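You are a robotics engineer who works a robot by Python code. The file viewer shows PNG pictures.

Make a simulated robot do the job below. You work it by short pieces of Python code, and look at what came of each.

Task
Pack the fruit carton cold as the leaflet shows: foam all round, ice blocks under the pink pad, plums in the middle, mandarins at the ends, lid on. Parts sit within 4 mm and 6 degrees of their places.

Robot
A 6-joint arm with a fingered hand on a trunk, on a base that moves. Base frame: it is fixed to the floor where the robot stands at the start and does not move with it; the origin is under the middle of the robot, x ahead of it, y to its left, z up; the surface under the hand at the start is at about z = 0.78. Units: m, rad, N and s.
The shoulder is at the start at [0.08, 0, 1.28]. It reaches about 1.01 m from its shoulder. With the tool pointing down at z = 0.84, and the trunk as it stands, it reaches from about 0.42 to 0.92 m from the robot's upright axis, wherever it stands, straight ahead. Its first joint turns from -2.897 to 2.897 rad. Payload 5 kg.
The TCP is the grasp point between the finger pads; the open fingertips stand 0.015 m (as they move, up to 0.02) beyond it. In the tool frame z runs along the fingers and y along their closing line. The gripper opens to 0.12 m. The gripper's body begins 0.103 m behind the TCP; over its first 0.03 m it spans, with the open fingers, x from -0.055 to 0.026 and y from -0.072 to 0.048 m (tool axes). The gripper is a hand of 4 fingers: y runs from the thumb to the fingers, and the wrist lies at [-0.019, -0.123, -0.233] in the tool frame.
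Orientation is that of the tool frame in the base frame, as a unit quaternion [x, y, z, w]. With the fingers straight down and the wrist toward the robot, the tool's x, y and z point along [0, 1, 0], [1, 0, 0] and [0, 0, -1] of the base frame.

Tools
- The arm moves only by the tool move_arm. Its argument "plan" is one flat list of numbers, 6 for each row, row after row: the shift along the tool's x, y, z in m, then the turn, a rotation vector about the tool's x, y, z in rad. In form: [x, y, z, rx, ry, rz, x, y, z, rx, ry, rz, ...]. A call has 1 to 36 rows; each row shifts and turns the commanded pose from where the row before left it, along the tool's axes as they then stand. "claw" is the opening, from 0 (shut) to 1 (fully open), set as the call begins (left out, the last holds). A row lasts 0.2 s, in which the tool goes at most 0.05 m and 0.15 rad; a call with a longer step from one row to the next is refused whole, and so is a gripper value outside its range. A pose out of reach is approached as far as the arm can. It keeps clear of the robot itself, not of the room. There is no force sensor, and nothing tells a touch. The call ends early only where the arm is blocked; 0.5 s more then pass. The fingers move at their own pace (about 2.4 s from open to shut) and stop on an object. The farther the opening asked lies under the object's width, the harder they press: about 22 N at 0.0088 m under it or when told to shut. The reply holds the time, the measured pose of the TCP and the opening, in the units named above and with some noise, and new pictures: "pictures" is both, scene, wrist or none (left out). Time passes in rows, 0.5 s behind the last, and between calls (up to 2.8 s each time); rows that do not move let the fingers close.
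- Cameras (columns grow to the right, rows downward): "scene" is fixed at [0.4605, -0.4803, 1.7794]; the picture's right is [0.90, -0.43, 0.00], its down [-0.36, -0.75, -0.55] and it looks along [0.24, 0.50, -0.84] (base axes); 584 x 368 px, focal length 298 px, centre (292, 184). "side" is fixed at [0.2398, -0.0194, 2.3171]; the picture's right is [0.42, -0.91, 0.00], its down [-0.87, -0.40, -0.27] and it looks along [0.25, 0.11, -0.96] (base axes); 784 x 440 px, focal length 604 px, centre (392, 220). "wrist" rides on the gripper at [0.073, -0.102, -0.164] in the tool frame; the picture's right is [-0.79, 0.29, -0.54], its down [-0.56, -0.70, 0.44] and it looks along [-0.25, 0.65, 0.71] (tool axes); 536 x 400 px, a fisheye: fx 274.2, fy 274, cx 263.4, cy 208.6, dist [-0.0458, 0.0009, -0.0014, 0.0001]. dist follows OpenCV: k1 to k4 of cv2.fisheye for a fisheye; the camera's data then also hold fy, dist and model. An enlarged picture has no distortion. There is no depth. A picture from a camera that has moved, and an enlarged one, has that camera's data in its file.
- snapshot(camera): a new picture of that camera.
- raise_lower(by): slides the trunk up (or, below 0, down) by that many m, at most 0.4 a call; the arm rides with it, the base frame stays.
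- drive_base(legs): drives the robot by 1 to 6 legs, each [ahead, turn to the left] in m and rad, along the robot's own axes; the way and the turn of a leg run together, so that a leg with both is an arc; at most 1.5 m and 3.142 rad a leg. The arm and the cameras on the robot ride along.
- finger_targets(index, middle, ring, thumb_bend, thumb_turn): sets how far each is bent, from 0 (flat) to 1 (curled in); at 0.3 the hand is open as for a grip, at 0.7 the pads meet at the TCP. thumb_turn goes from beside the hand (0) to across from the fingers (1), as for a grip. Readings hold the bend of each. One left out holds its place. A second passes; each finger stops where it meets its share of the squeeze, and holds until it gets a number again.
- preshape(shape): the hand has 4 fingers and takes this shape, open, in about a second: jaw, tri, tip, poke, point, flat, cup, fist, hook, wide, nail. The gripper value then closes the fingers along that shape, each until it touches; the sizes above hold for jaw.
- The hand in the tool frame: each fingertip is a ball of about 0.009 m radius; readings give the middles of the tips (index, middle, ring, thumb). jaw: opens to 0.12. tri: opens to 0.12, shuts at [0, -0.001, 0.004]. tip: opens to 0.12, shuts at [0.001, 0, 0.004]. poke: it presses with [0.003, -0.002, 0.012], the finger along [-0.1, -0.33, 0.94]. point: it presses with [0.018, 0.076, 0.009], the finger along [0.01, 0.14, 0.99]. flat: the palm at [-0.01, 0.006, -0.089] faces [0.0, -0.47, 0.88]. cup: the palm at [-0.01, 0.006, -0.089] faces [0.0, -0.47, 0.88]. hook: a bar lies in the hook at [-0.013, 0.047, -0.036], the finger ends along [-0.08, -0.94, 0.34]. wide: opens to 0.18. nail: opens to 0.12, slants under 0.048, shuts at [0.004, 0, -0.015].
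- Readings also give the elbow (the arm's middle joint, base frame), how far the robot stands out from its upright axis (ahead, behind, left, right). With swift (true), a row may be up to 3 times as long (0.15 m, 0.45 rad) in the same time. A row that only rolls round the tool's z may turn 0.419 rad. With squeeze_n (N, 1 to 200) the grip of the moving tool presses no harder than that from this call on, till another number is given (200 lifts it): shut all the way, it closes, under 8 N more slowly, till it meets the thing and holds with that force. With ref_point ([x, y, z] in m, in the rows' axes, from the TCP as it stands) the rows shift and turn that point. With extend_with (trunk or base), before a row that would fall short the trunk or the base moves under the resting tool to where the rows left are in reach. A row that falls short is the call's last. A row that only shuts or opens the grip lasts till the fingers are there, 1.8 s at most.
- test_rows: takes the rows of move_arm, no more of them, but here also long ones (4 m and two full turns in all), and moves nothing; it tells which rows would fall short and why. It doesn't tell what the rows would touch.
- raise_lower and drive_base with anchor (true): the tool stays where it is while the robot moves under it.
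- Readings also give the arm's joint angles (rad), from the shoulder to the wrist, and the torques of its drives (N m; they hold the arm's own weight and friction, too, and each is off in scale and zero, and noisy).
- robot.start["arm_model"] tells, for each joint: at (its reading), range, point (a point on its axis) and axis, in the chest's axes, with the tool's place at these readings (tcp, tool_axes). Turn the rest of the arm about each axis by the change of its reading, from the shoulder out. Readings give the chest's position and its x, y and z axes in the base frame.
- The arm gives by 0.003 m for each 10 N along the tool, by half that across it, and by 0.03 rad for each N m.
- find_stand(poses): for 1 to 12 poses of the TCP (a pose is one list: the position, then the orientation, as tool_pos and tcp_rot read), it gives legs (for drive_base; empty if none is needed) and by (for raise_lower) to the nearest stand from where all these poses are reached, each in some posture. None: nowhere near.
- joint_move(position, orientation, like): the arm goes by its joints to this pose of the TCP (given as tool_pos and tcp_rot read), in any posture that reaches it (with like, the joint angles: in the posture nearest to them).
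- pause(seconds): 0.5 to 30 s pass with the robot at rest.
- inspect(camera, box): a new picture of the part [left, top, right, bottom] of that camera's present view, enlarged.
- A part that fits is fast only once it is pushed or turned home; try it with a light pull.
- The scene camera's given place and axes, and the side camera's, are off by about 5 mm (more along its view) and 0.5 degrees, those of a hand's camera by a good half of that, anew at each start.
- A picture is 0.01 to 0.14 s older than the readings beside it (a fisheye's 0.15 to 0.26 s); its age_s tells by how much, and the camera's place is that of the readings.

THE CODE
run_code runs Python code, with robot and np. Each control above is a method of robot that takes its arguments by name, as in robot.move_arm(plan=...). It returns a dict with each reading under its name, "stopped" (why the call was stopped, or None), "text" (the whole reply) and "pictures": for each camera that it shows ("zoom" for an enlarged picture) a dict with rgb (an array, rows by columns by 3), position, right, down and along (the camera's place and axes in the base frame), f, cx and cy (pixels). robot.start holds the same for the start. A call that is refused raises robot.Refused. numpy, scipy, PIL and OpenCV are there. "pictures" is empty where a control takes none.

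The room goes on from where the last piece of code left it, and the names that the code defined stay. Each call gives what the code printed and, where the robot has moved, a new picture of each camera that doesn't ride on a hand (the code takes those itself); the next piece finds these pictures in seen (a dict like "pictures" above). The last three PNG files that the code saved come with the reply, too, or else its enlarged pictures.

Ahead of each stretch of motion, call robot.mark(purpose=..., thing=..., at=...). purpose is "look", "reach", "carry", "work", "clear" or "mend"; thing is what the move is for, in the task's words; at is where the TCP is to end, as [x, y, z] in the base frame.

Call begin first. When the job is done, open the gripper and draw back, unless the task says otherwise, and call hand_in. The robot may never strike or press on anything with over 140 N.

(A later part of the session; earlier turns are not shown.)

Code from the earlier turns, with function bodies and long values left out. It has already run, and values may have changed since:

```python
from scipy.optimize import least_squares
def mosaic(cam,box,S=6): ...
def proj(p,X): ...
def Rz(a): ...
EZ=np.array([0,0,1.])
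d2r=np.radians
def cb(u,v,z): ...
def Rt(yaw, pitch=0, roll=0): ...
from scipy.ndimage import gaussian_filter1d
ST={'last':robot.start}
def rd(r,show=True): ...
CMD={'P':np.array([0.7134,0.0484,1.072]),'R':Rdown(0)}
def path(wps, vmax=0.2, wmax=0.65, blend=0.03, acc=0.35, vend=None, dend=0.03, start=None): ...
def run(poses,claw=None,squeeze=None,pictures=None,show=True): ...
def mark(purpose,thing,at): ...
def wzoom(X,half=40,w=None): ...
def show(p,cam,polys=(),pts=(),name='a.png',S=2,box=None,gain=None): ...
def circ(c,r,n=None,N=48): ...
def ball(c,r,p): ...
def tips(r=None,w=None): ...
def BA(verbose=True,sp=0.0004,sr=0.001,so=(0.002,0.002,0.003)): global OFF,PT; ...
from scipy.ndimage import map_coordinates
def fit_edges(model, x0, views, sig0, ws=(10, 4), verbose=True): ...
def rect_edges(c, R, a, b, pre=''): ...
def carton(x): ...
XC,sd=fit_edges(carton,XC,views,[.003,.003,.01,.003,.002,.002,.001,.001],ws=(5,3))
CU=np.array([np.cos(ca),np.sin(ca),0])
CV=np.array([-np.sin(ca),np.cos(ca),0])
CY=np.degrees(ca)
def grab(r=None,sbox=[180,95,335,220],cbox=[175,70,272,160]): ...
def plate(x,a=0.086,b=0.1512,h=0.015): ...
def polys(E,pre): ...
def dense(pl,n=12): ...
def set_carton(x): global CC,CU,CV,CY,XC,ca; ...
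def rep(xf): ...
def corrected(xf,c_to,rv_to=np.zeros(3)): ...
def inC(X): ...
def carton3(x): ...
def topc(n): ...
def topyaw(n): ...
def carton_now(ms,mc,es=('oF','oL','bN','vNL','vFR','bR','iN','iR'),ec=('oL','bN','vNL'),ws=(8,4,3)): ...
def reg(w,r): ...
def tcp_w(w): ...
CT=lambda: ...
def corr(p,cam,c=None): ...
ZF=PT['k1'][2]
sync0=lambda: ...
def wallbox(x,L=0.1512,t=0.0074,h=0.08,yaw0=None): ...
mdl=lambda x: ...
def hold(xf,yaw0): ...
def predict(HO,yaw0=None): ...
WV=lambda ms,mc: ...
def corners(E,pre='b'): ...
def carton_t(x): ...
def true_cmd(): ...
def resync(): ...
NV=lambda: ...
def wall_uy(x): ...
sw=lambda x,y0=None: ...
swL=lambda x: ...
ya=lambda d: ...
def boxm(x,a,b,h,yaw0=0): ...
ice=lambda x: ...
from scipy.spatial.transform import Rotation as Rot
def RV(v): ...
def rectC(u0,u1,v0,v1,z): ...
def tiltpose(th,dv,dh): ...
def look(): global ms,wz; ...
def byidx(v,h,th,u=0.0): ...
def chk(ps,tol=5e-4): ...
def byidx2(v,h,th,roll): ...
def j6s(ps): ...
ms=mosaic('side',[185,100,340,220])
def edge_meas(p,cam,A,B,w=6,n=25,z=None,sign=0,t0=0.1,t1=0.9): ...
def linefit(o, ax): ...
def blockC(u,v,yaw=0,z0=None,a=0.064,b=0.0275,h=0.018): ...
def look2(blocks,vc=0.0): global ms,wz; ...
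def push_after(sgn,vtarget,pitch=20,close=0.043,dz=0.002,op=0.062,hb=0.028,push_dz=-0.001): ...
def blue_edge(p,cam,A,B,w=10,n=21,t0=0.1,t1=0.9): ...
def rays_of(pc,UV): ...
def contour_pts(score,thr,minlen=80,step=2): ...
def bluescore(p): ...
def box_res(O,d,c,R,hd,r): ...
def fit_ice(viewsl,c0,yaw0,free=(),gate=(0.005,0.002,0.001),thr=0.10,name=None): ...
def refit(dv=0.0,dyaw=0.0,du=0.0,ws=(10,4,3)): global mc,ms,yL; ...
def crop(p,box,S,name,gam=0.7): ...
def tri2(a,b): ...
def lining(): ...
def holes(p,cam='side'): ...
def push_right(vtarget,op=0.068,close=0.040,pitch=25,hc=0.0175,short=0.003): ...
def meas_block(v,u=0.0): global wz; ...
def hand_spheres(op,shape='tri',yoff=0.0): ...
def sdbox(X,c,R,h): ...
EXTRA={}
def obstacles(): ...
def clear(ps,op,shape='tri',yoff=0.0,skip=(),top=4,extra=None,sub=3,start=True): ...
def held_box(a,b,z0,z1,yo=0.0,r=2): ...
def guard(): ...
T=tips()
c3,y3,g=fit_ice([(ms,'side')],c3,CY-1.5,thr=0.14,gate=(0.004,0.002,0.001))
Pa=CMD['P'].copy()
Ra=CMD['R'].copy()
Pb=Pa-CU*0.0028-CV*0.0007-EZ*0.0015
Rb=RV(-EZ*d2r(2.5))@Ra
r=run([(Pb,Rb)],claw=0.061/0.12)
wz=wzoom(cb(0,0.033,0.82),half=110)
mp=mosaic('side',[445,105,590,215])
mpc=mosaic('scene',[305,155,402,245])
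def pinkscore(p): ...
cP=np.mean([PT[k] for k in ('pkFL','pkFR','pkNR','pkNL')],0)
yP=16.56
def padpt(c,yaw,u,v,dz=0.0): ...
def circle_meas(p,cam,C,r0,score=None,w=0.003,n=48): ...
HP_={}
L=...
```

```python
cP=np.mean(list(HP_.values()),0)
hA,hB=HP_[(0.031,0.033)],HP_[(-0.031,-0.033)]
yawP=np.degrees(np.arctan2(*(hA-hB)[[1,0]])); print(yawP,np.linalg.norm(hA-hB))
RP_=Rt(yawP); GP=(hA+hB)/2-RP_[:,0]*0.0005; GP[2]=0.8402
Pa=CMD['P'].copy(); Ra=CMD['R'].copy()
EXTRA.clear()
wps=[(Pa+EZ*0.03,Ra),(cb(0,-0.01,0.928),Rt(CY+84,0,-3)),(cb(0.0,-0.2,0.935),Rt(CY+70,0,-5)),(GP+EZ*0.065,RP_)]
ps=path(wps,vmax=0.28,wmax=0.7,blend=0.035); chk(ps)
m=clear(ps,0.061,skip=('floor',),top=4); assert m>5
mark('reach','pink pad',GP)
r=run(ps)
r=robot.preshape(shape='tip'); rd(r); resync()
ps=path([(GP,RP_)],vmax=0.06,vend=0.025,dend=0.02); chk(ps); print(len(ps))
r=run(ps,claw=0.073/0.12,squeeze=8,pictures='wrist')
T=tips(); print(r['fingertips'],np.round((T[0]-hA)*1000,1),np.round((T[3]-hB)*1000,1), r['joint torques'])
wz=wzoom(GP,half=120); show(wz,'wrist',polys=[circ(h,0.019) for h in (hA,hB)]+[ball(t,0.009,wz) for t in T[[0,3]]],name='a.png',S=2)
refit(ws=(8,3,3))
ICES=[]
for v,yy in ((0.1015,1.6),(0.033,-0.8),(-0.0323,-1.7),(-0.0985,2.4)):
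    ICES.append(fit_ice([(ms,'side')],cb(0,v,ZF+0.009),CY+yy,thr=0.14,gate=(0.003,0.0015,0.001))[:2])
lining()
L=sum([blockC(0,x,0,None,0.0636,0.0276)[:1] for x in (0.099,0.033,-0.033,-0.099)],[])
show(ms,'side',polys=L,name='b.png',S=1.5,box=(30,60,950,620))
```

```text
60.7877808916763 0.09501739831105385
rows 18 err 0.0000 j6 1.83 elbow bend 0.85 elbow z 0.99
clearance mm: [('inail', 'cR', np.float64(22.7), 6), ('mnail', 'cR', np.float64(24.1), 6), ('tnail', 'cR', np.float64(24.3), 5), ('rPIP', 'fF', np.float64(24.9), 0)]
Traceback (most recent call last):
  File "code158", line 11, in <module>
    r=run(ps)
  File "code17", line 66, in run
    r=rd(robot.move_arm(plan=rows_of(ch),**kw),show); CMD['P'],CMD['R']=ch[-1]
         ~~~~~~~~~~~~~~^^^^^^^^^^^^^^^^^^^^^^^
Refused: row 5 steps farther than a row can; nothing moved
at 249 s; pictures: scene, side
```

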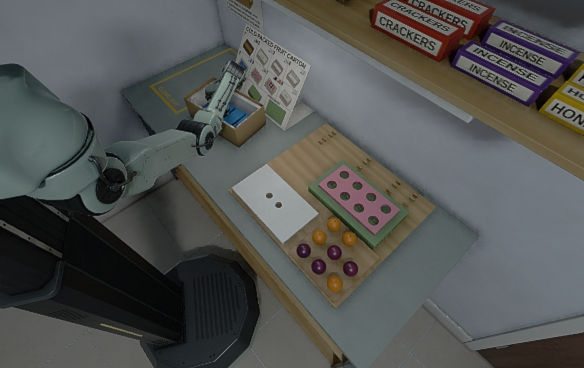

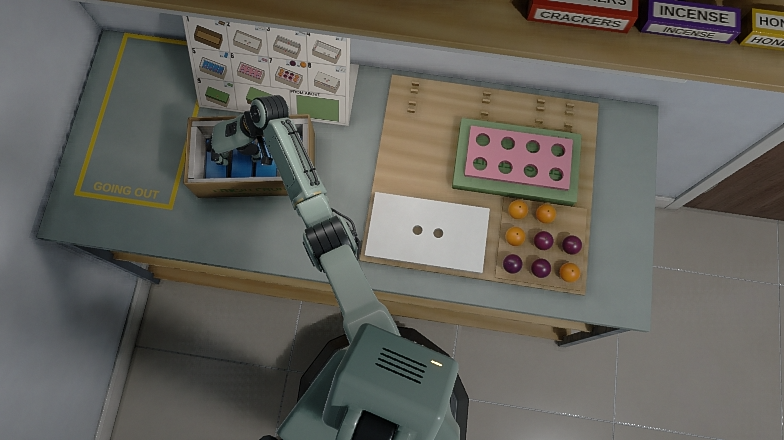

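```python
ps=path(wps,vmax=0.24,wmax=0.7,blend=0.035); chk(ps)
mark('reach','pink pad',GP)
r=run(ps)
r=robot.preshape(shape='tip'); rd(r); resync()
ps=path([(GP,RP_)],vmax=0.055,vend=0.025,dend=0.02); chk(ps); print(len(ps))
r=run(ps,claw=0.073/0.12,squeeze=8,pictures='wrist')
T=tips(); print(r['fingertips'],np.round((T[0]-hA)*1000,1),np.round((T[3]-hB)*1000,1), r['joint torques'])
wz=wzoom(GP,half=120); show(wz,'wrist',polys=[circ(h,0.019) for h in (hA,hB)]+[ball(t,0.009,wz) for t in T[[0,3]]],name='a.png',S=2)
refit(ws=(8,3,3))
ICES=[]
for v,yy in ((0.1015,1.6),(0.033,-0.8),(-0.0323,-1.7),(-0.0985,2.4)):
    ICES.append(fit_ice([(ms,'side')],cb(0,v,ZF+0.009),CY+yy,thr=0.14,gate=(0.003,0.0015,0.001))[:2])
lining()
L=sum([blockC(0,x,0,None,0.0636,0.0276)[:1] for x in (0.099,0.033,-0.033,-0.099)],[])
show(ms,'side',polys=L,name='b.png',S=1.5,box=(30,60,950,620))
```

```text
rows 20 err 0.0000 j6 1.83 elbow bend 0.85 elbow z 0.99
t=253.6 stopped None pos [ 0.916  -0.073   0.9069] yaw 60.71 z [-0.0019  0.0005 -1.    ] w 0.0609
   off cmd mm [-2.  -1.1  1.7] deg [ 0.03  0.11 -0.08]
t=254.5 stopped None pos [ 0.9159 -0.0727  0.9067] yaw 60.57 z [-0.0014  0.0024 -1.    ] w 0.1099
24 true - mine mm [-0.1  0.1  0.5] deg [ 0.02  0.04 -0.01]
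rows 9 err 0.0000 j6 1.68 elbow bend 1.00 elbow z 1.05
9
t=256.9 stopped None pos [ 0.9179 -0.0718  0.8411] yaw 60.57 z [ 0.0005  0.0019 -1.    ] w 0.0713
   off cmd mm [-0.1  0.1  0.9] deg [ 0.11 -0.03 -0.22]
[[-0.0001, 0.0461, 0.0051], [-0.0111, -0.0038, -0.0548], [-0.0328, -0.0086, -0.0646], [0.0003, -0.0466, 0.003]] [-0.1 -1.5 -1.1] [0.4 0.9 0.8] [0.18, 19.43, -1.38, 8.17, 1.46, 0.11, 0.11]
si:oF(n37 0.1/0.6) si:oL(n40 1.2/0.3) si:bN(n40 0.4/0.3) si:vNL(n40 0.7/0.6) si:vFR(n39 -0.1/0.2) si:bR(n40 0.8/0.2) si:iN(n40 -0.6/0.3) sc:oL(n40 -0.2/0.2) sc:bN(n40 0.3/0.1) sc:vNL(n40 -0.4/0.0)
carton moved mm [-0.05 -0.21] deg 0.11
ice: carton [ -1.  101.6 805.7] yaw 28.29 (vs carton 1.49) {} n [291] rms [np.float64(0.14)] sd [0.04 0.03]
ice: carton [ -1.1  33.1 805.7] yaw 25.9 (vs carton -0.90) {} n [292] rms [np.float64(0.14)] sd [0.04 0.03]
ice: carton [  0.1 -32.1 805.7] yaw 24.9 (vs carton -1.90) {} n [284] rms [np.float64(0.22)] sd [0.04 0.03]
ice: carton [  0.5 -98.4 805.7] yaw 29.33 (vs carton 2.53) {} n [245] rms [np.float64(0.36)] sd [0.04 0.04]
L top in side [137.8, -0.04, 0.06, 21.0] scene [140.3, 0.05, 0.11, 24.0]
L top out side [152.2, 0.06, 0.04, 25.0] scene [153.1, 0.01, 0.05, 25.0]
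R top in side [-136.4, -0.09, 0.11, 25.0] scene [-136.1, -0.05, 0.06, 25.0]
far top in side [72.3, 0.07, 0.12, 25.0] scene [71.8, -0.07, 0.07, 25.0]
near top in side [-72.1, 0.07, 0.06, 25.0] scene [-72.3, 0.0, 0.1, 25.0]
at 257 s; pictures: scene, side, a.png, b.png
```

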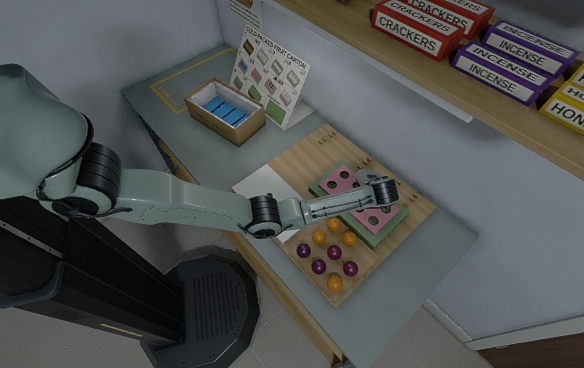

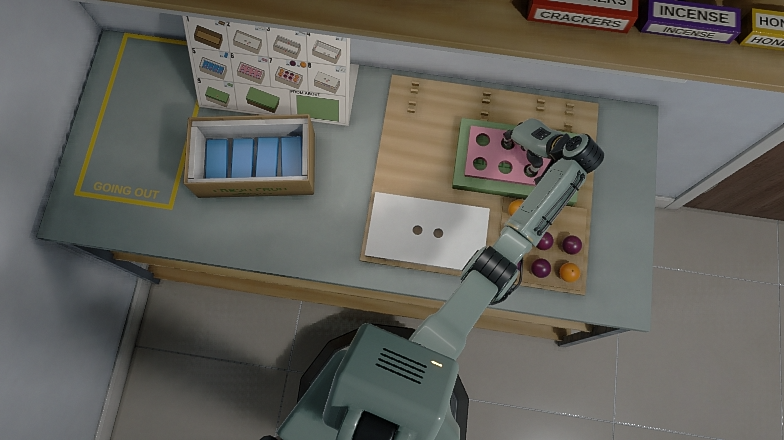

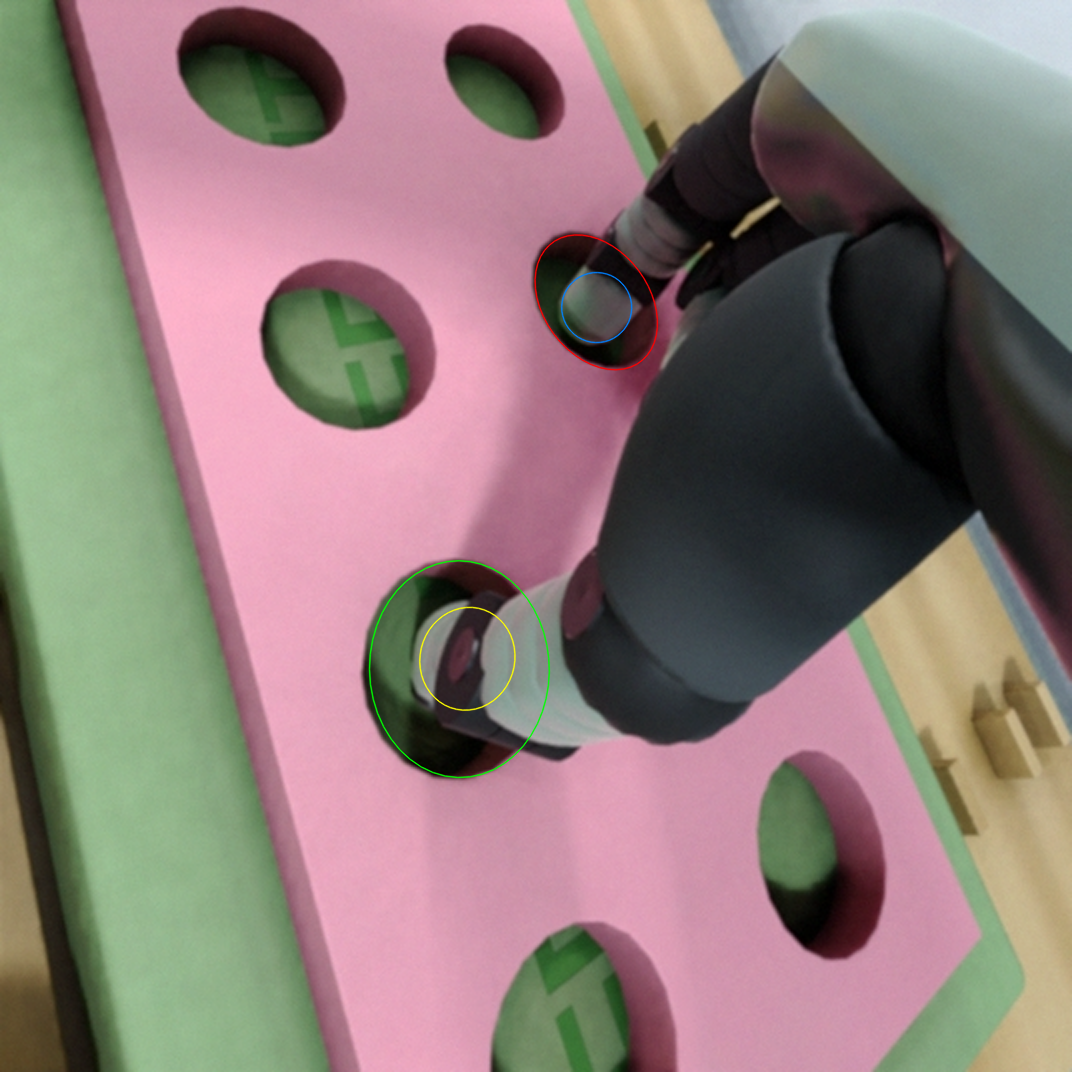

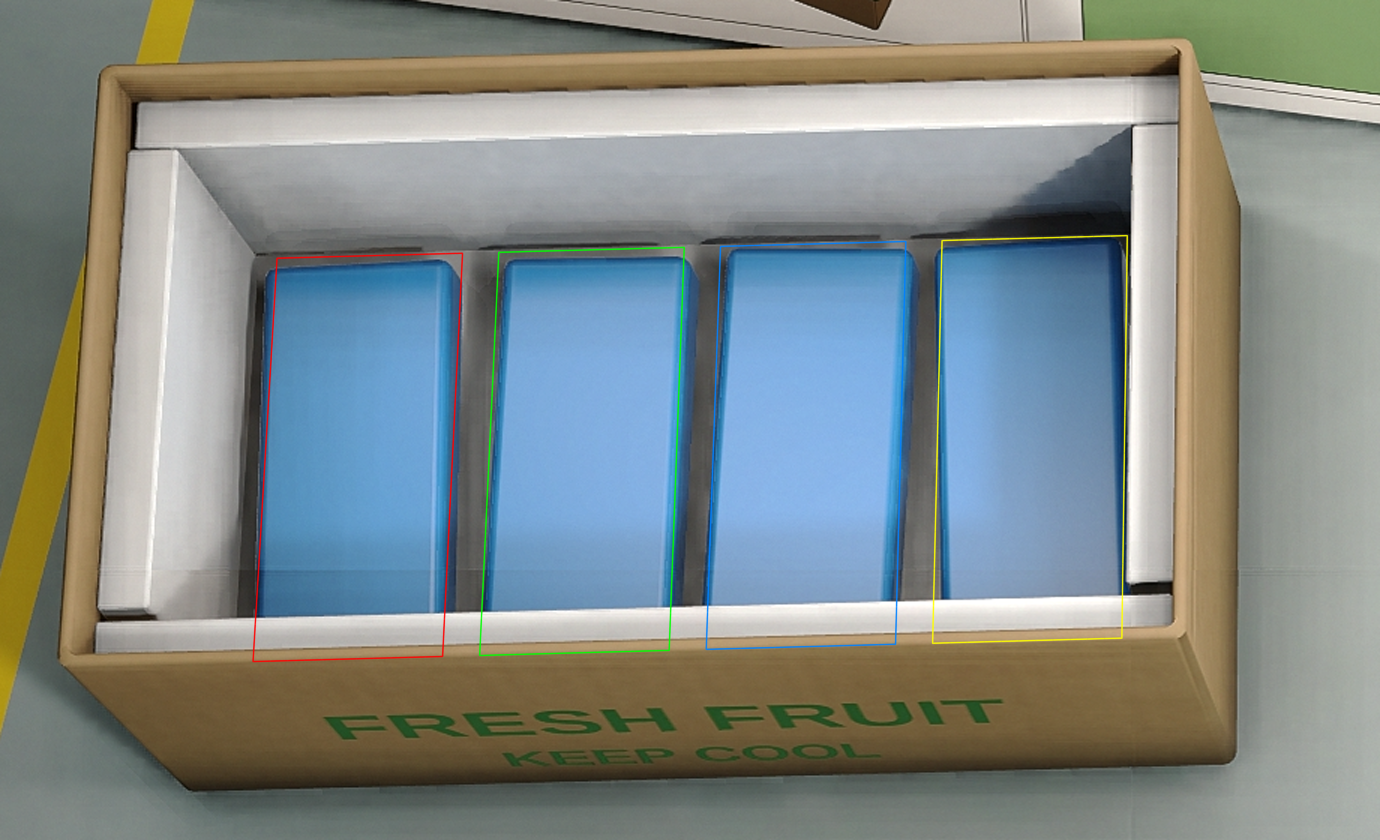

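```python
import inspect as _i
guard()
print(CMD)
r=ST['last']
print({k:v for k,v in r.items() if k not in('pictures','text')})
```

```text
{'P': array([ 0.918 , -0.0719,  0.8402]), 'R': array([[-0.8728,  0.488 ,  0.    ],
       [ 0.488 ,  0.8728,  0.    ],
       [ 0.    ,  0.    , -1.    ]])}
{'stopped': None, 'clock': 256.9, 'tool_pos': [0.9179, -0.0718, 0.8411], 'tcp_rot': [0.254, 0.967, 0.001, 0.0], 'gripper_width': 0.0713, 'shape': 'tip', 'bend': [0.45, 0.93, 0.95, 0.46, 1.0], 'fingertips': [[-0.0001, 0.0461, 0.0051], [-0.0111, -0.0038, -0.0548], [-0.0328, -0.0086, -0.0646], [0.0003, -0.0466, 0.003]], 'joint angles': [0.042, 0.754, 0.0, 0.998, 0.623, -1.559, -1.246], 'joint torques': [0.18, 19.43, -1.38, 8.17, 1.46, 0.11, 0.11], 'elbow': [0.5436, -0.1056, 1.0493], "joints allow a turn about the tool's z of": [2.967, -0.349], 'trunk travel left (down, up)': [-0.599, 0.241], 'robot x, y, heading': [0.1661, -0.0139, -0.2], 'stands out': [0.812, 0.296, 0.338, 0.338], 'chest position': [0.1666, -0.017, 1.3191], 'chest axes': [[0.9797, -0.2004, 0.0002], [0.2004, 0.9797, 0.0001], [-0.0002, 0.0, 1.0]]}
at 257 s; pictures: none, as the robot has not moved
```

```python
s=robot.snapshot(camera='side')['pictures']['side']; c=robot.snapshot(camera='scene')['pictures']['scene']; w=robot.snapshot(camera='wrist')['pictures']['wrist']
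crop(s,(0,0,784,440),1.6,'a.png',0.85); crop(c,(0,0,584,368),2,'b.png',0.85); crop(w,(0,0,536,400),2,'c.png',0.85)
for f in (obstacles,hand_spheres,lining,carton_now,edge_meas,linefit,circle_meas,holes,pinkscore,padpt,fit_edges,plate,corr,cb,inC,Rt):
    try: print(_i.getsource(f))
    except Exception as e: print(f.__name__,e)
print(cP,yP,hA,hB,GP,HP_,XC,CY,EXTRA)
```

```text
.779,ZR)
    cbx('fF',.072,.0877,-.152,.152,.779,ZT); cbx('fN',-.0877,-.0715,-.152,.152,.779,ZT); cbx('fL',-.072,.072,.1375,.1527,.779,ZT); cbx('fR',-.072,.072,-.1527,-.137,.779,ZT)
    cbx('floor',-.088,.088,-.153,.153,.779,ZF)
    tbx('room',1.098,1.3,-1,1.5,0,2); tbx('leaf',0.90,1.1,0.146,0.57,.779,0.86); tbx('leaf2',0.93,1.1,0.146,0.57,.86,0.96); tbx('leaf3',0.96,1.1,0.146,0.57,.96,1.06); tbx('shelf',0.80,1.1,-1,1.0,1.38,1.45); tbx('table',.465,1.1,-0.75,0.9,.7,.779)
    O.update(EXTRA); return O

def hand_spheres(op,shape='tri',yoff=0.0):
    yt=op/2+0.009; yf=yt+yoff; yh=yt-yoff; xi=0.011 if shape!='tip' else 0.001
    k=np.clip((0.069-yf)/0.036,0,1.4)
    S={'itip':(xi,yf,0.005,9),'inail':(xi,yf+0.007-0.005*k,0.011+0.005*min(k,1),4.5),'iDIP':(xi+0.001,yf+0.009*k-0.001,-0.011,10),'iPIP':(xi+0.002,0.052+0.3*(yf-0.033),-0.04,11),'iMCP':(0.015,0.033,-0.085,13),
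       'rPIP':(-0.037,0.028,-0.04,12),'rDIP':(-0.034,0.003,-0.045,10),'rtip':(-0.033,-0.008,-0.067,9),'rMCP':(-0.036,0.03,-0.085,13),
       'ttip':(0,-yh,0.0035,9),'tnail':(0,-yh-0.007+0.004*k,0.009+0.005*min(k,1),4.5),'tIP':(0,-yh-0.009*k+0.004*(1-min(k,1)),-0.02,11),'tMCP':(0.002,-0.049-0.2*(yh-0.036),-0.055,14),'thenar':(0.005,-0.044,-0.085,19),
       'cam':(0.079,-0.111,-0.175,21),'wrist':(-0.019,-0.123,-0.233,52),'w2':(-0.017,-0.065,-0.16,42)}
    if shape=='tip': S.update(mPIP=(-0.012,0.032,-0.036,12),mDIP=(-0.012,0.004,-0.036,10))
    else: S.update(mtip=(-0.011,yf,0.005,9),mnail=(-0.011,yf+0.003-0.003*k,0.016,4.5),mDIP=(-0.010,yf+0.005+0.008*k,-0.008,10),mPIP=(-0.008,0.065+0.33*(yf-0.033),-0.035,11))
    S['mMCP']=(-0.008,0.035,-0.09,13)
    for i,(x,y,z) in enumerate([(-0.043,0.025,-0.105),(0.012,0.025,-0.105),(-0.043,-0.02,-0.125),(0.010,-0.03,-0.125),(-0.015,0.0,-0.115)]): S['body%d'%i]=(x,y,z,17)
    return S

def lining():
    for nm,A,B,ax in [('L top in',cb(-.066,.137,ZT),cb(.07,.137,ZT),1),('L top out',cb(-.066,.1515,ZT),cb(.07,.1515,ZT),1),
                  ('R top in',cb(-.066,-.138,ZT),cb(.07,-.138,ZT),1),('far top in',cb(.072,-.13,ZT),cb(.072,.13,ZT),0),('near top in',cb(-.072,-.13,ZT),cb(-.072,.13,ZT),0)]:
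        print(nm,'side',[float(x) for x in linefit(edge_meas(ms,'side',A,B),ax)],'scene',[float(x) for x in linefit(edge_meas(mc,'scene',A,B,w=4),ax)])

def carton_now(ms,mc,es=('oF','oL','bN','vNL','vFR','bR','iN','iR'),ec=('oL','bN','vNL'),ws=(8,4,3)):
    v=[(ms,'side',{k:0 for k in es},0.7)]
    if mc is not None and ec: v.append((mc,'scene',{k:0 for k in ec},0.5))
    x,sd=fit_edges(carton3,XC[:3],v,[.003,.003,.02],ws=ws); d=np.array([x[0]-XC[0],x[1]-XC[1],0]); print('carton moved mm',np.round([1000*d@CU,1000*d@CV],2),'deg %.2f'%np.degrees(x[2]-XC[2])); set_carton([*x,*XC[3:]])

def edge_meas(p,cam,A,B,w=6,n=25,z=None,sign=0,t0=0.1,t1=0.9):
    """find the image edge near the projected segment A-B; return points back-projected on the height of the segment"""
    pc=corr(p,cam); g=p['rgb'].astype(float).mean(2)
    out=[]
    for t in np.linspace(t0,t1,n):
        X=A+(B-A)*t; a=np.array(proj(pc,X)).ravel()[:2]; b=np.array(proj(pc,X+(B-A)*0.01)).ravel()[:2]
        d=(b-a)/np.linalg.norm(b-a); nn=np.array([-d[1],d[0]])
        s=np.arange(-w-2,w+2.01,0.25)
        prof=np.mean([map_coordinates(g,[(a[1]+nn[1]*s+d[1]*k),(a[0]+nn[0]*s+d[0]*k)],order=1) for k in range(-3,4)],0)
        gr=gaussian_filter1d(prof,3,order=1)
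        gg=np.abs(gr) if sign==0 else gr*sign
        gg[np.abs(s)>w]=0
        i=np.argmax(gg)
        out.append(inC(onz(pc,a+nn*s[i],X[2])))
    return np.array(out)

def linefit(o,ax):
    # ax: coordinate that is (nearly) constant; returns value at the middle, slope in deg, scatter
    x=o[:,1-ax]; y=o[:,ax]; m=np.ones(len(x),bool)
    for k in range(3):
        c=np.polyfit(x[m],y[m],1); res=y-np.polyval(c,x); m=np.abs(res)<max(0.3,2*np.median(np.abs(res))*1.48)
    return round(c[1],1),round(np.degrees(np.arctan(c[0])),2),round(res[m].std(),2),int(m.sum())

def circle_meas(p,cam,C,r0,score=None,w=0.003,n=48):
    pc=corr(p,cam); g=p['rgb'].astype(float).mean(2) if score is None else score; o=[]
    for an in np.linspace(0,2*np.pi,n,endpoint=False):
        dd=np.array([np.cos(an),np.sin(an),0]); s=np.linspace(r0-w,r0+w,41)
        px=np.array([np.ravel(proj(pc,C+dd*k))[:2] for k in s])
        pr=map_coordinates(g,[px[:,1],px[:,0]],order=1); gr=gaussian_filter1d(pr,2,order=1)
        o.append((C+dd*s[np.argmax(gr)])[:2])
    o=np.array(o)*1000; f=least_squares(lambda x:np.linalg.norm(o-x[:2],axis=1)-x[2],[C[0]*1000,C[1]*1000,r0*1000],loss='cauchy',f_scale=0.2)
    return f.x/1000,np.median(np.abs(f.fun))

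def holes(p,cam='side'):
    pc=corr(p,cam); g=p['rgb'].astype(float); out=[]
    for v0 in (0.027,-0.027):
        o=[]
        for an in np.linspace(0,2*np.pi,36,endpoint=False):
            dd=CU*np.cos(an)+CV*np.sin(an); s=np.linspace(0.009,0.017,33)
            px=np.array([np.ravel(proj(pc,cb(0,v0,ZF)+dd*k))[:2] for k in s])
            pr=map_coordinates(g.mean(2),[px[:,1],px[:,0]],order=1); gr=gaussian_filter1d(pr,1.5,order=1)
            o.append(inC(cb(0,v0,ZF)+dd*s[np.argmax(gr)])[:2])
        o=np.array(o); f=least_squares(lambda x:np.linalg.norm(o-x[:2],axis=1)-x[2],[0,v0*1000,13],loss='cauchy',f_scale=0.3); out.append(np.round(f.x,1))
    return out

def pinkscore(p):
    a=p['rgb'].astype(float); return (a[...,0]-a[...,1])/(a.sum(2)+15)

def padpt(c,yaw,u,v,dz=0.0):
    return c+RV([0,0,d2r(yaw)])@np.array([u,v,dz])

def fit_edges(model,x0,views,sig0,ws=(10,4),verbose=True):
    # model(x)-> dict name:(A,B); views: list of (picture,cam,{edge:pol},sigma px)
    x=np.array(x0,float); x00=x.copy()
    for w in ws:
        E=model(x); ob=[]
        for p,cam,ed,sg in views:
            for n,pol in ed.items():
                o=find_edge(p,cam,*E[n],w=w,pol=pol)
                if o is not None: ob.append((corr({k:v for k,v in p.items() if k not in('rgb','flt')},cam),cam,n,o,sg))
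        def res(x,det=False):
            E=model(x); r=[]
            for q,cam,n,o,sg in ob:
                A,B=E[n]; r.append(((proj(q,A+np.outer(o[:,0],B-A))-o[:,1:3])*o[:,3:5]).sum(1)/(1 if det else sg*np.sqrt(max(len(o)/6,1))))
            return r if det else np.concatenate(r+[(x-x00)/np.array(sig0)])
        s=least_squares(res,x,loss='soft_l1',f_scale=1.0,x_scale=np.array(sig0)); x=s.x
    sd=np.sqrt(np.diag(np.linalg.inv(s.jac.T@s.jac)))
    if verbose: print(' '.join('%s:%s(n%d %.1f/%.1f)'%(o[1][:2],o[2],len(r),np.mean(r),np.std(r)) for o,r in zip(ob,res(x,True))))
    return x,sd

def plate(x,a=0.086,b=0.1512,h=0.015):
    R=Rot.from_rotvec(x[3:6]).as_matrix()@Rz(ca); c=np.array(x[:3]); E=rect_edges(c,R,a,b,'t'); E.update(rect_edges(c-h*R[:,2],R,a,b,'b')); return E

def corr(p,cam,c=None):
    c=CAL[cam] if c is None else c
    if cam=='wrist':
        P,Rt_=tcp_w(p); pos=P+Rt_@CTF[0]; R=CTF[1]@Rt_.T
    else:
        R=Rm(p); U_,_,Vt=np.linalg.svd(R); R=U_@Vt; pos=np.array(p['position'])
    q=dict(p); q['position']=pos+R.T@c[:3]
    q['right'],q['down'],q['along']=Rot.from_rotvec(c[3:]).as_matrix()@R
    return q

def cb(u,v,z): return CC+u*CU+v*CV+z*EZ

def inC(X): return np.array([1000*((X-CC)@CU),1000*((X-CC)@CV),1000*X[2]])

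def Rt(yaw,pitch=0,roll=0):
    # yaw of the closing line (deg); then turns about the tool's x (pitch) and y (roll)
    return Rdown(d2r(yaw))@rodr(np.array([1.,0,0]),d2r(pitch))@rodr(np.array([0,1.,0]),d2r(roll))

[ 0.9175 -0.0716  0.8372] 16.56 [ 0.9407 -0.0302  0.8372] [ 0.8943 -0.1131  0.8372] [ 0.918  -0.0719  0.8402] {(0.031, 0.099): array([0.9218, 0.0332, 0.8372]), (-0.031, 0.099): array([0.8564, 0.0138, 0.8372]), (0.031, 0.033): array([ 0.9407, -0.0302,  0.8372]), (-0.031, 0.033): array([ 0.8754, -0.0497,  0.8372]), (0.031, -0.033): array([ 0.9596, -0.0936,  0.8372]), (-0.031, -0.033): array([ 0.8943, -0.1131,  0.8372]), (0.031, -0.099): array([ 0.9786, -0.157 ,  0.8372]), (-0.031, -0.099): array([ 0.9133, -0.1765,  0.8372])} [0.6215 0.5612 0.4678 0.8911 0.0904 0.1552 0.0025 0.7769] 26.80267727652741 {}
at 257 s; pictures: a.png, b.png, c.png
```

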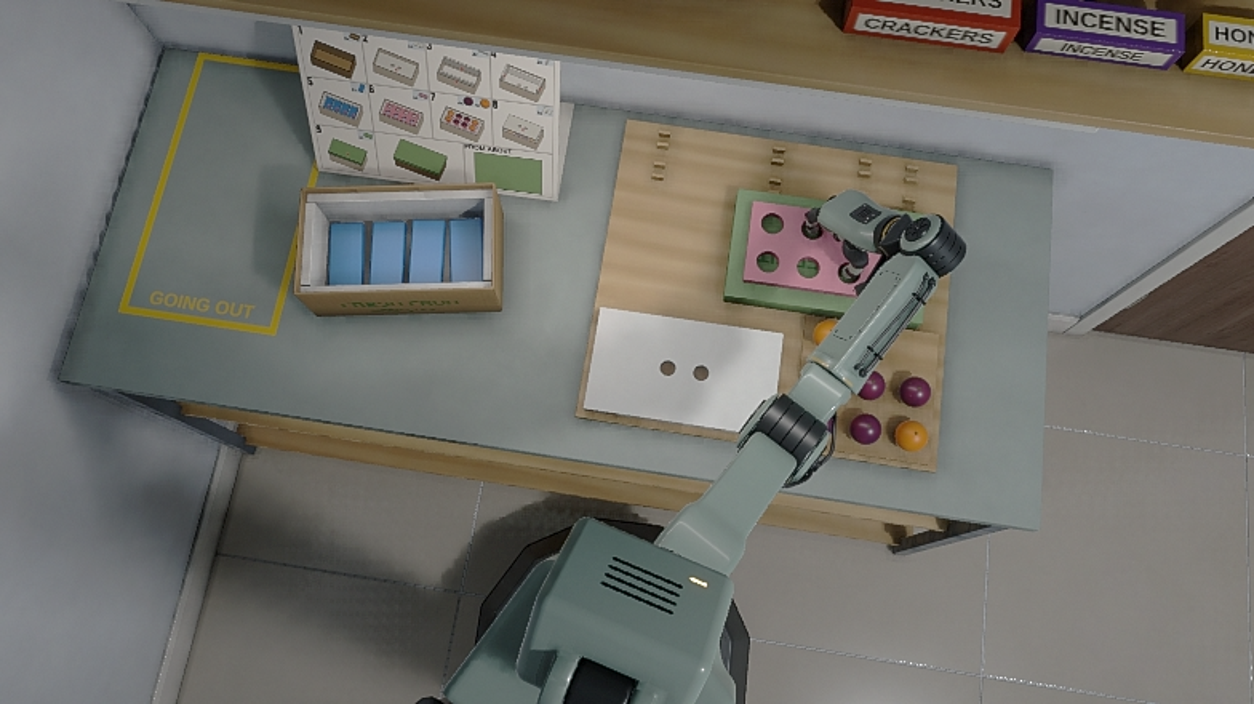

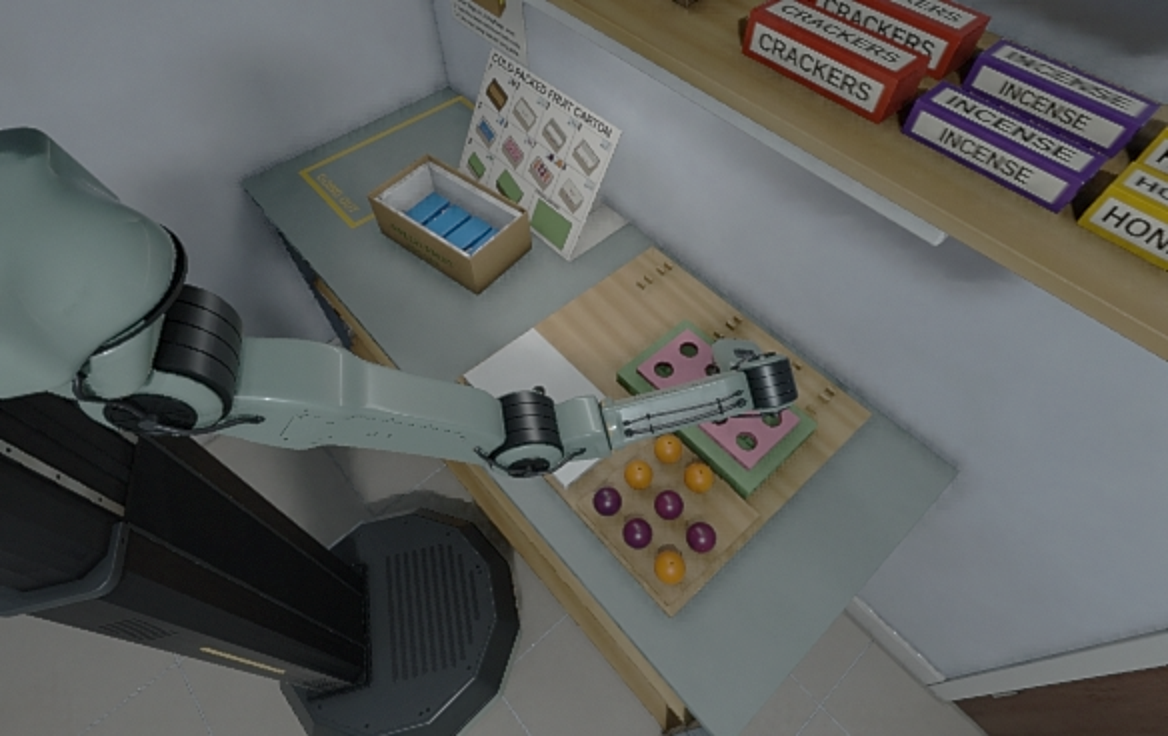

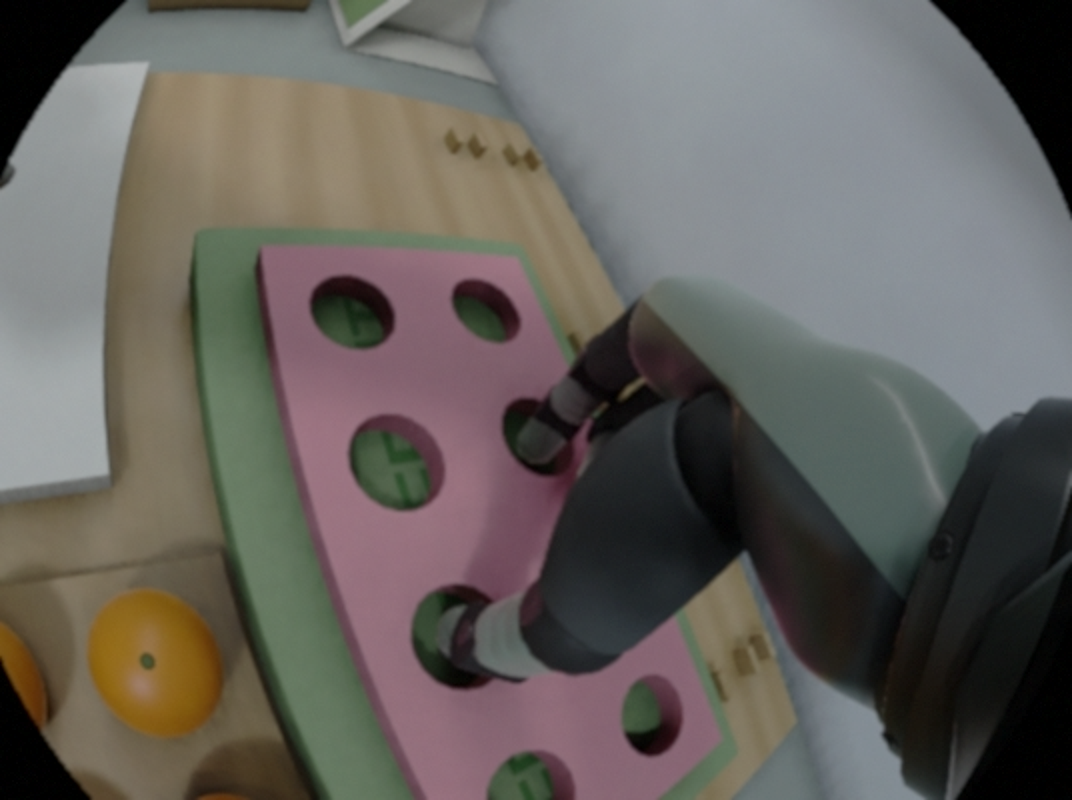

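```python
RP2=Rt(60.79,-1.0); GP2=GP-0.0015*EZ
mark('reach','pink pad',GP2)
r=run([(GP2,RP2)],squeeze=8)
print(np.round((tips()[[0,3]][:,2]-cP[2])*1000,1))
r=run([(GP2,RP2)],claw=0.0,squeeze=8,pictures='wrist')
print(r['gripper_width'],r['fingertips'],np.round((tips()[[0,3]][:,2]-cP[2])*1000,1))
crop(r['pictures']['wrist'],(100,100,420,400),3,'c.png',0.8)
```

```text
t=257.5 stopped None pos [ 0.9183 -0.0714  0.8413] yaw 60.68 z [ 0.0045  0.0092 -0.9999] w 0.0721
   off cmd mm [0.3 0.5 2.6] deg [-0.35  0.23 -0.11]
[-0.6  0.6]
t=258.6 stopped None pos [ 0.9186 -0.0729  0.8401] yaw 60.68 z [ 0.002   0.0077 -1.    ] w 0.056
   off cmd mm [ 0.6 -1.   1.4] deg [-0.43  0.37 -0.11]
0.056 [[-0.0002, 0.0319, 0.0045], [-0.0111, -0.0038, -0.0548], [-0.0328, -0.0086, -0.0646], [0.0002, -0.0429, 0.0035]] [-1.4 -1. ]
at 259 s; pictures: scene, side, c.png
```

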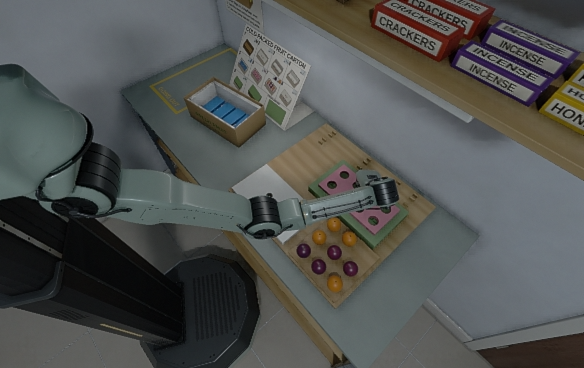

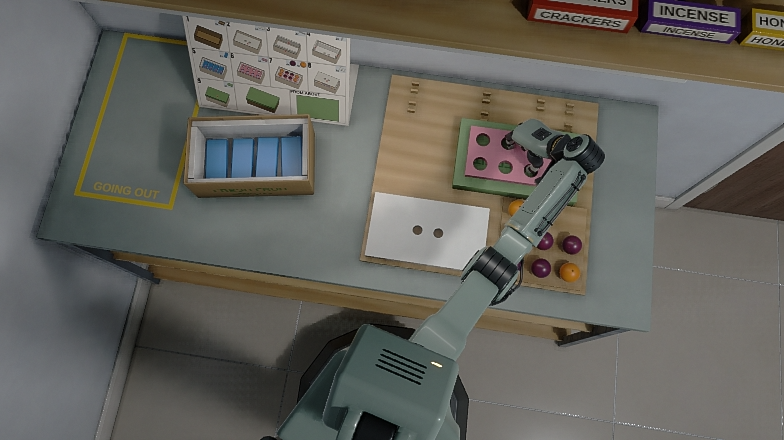

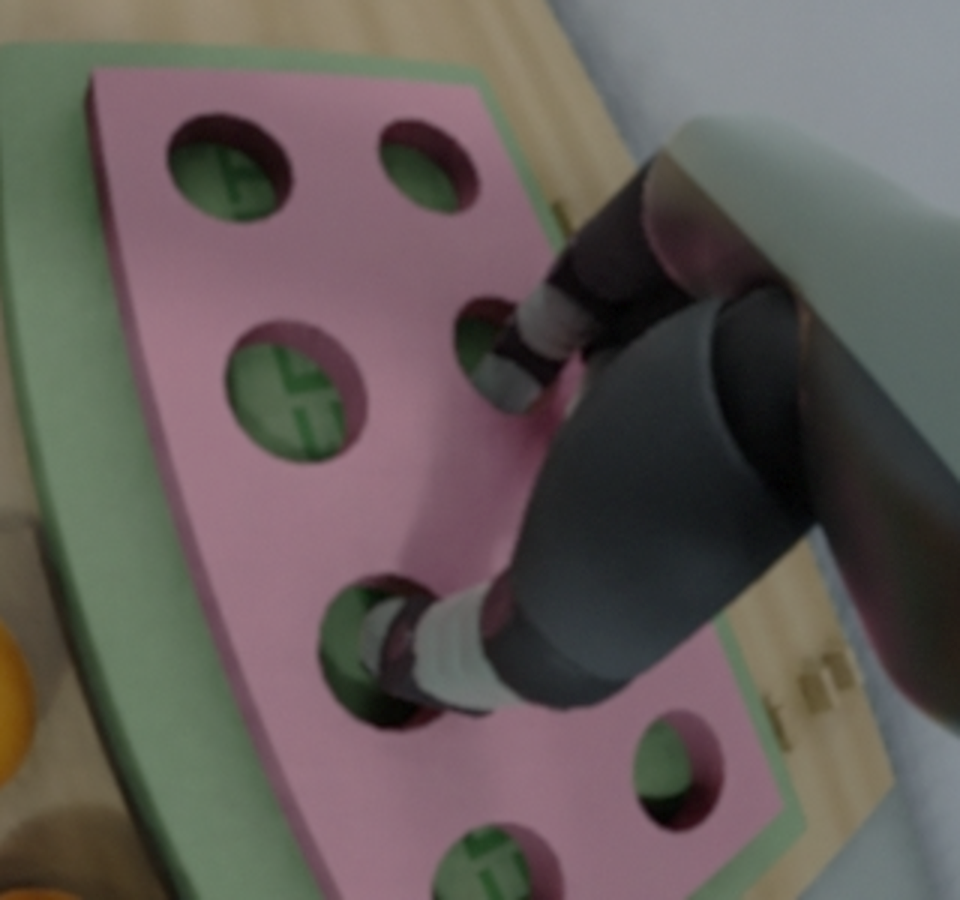

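```python
mark('carry','pink pad',cb(0,0,0.833))
ps=[(GP2,RP2),(GP2+0.003*EZ,RP2),(GP2+0.009*EZ,RP2),(GP2+0.018*EZ,RP2),(GP2+0.028*EZ,RP2)]
r=run(ps,pictures='wrist')
print(r['gripper_width'],r['fingertips'])
wP=r['pictures']['wrist']
crop(wP,(0,0,536,400),2,'c.png',0.8)
mp=mosaic('side',[445,105,590,215]); mq=mosaic('scene',[305,155,402,245])
crop(mp,(0,0,870,660),1,'a.png',0.8); crop(mq,(0,0,584,540),1.5,'b.png',0.7)
```

```text
t=260.1 stopped None pos [ 0.9169 -0.0716  0.8655] yaw 60.68 z [ 0.0084  0.0164 -0.9998] w 0.0391
   off cmd mm [-1.1  0.3 -1.2] deg [ 0.07  0.01 -0.11]
0.0391 [[0.0009, 0.0228, 0.0053], [-0.0115, -0.0053, -0.0639], [-0.0337, -0.0074, -0.0728], [-0.0003, -0.0356, 0.0032]]
at 260 s; pictures: scene, side, c.png, a.png, b.png
```

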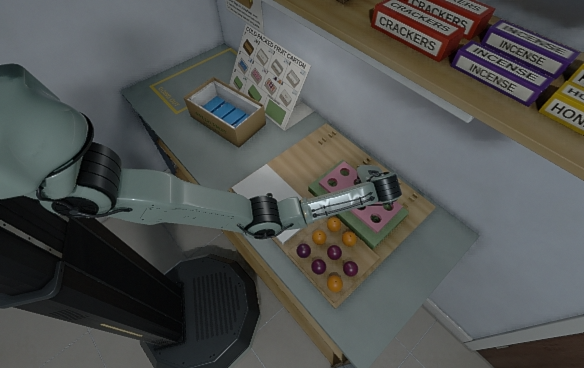

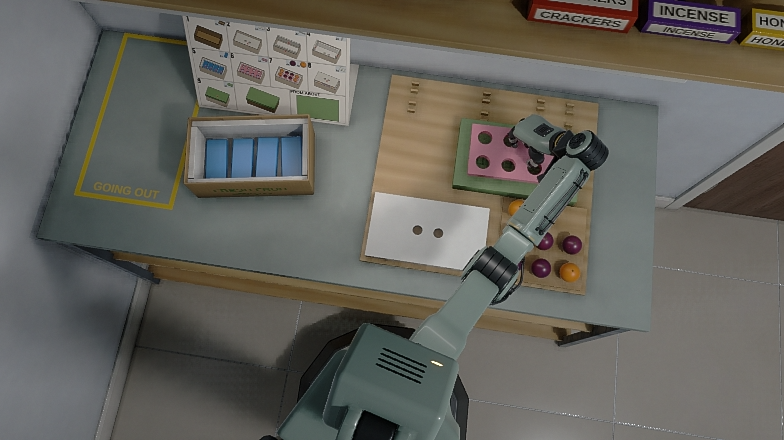

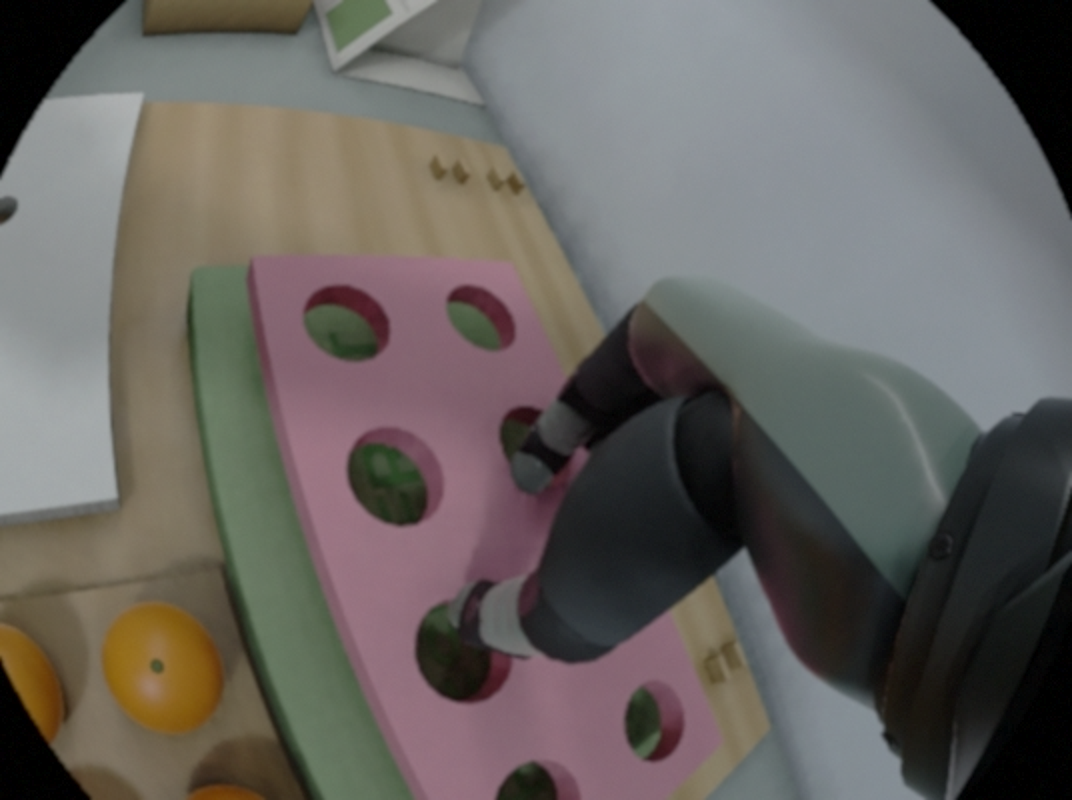

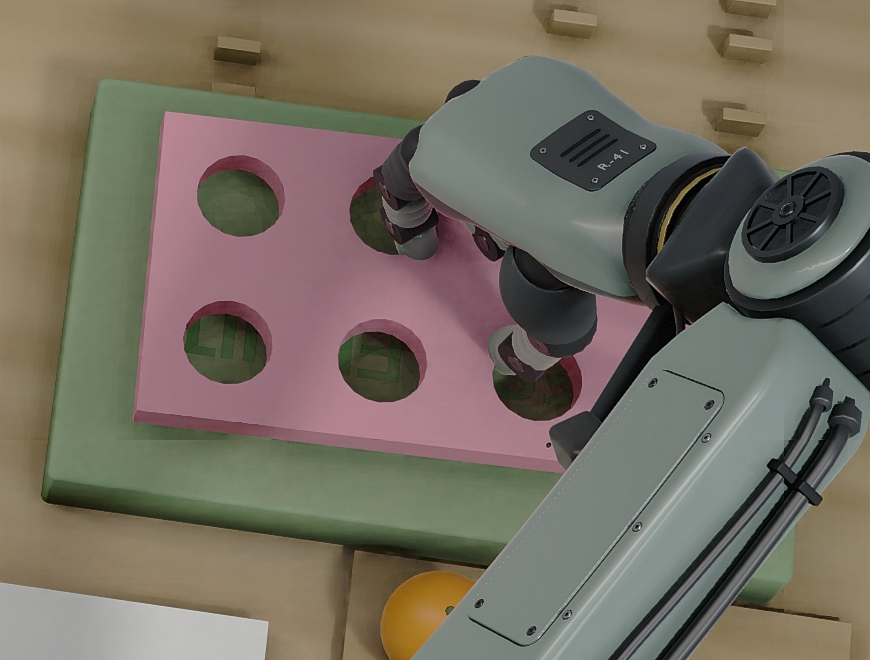

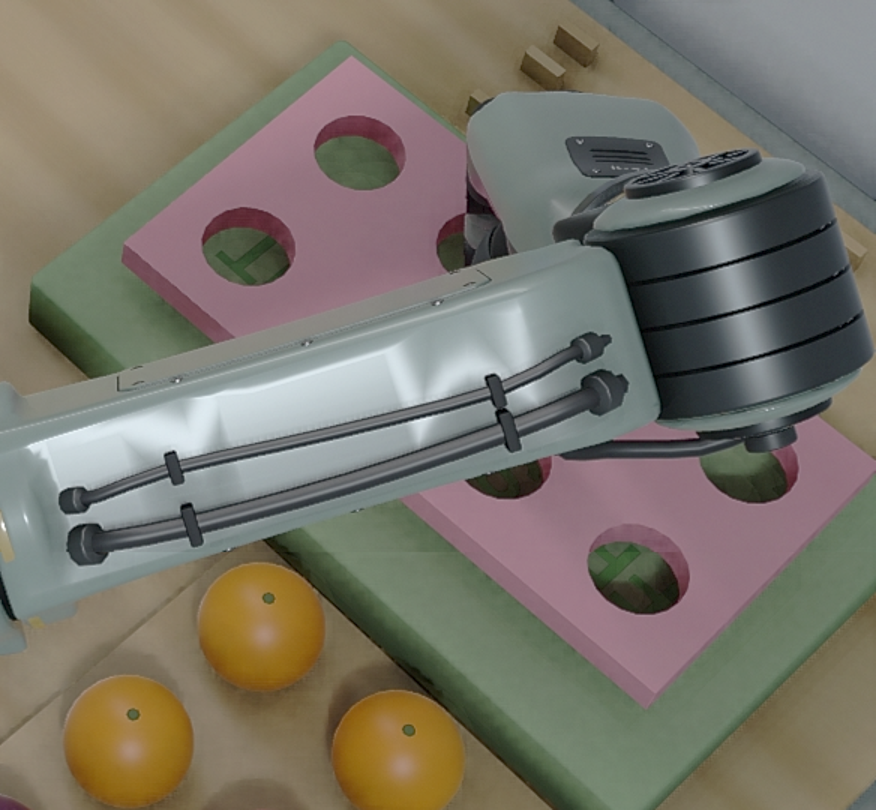

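```python
def padm(x,a=0.06995,b=0.1352,h=0.015):
    R=Rot.from_rotvec([x[3],x[4],0]).as_matrix()@Rz(x[5]); c=np.array(x[:3]); E=rect_edges(c,R,a,b,'t'); E.update(rect_edges(c-h*R[:,2],R,a,b,'b')); return E
w2=robot.snapshot(camera='wrist'); print(w2['text'][:600])
crop(w2['pictures']['wrist'],(100,100,420,400),3,'c.png',0.8)
z=robot.inspect(camera='wrist',box=[200,190,320,360])['pictures']['zoom']; crop(z,(0,0,z['rgb'].shape[1],z['rgb'].shape[0]),2,'a.png',0.7)
```

```text
taken
at 260 s; pictures: c.png, a.png
```

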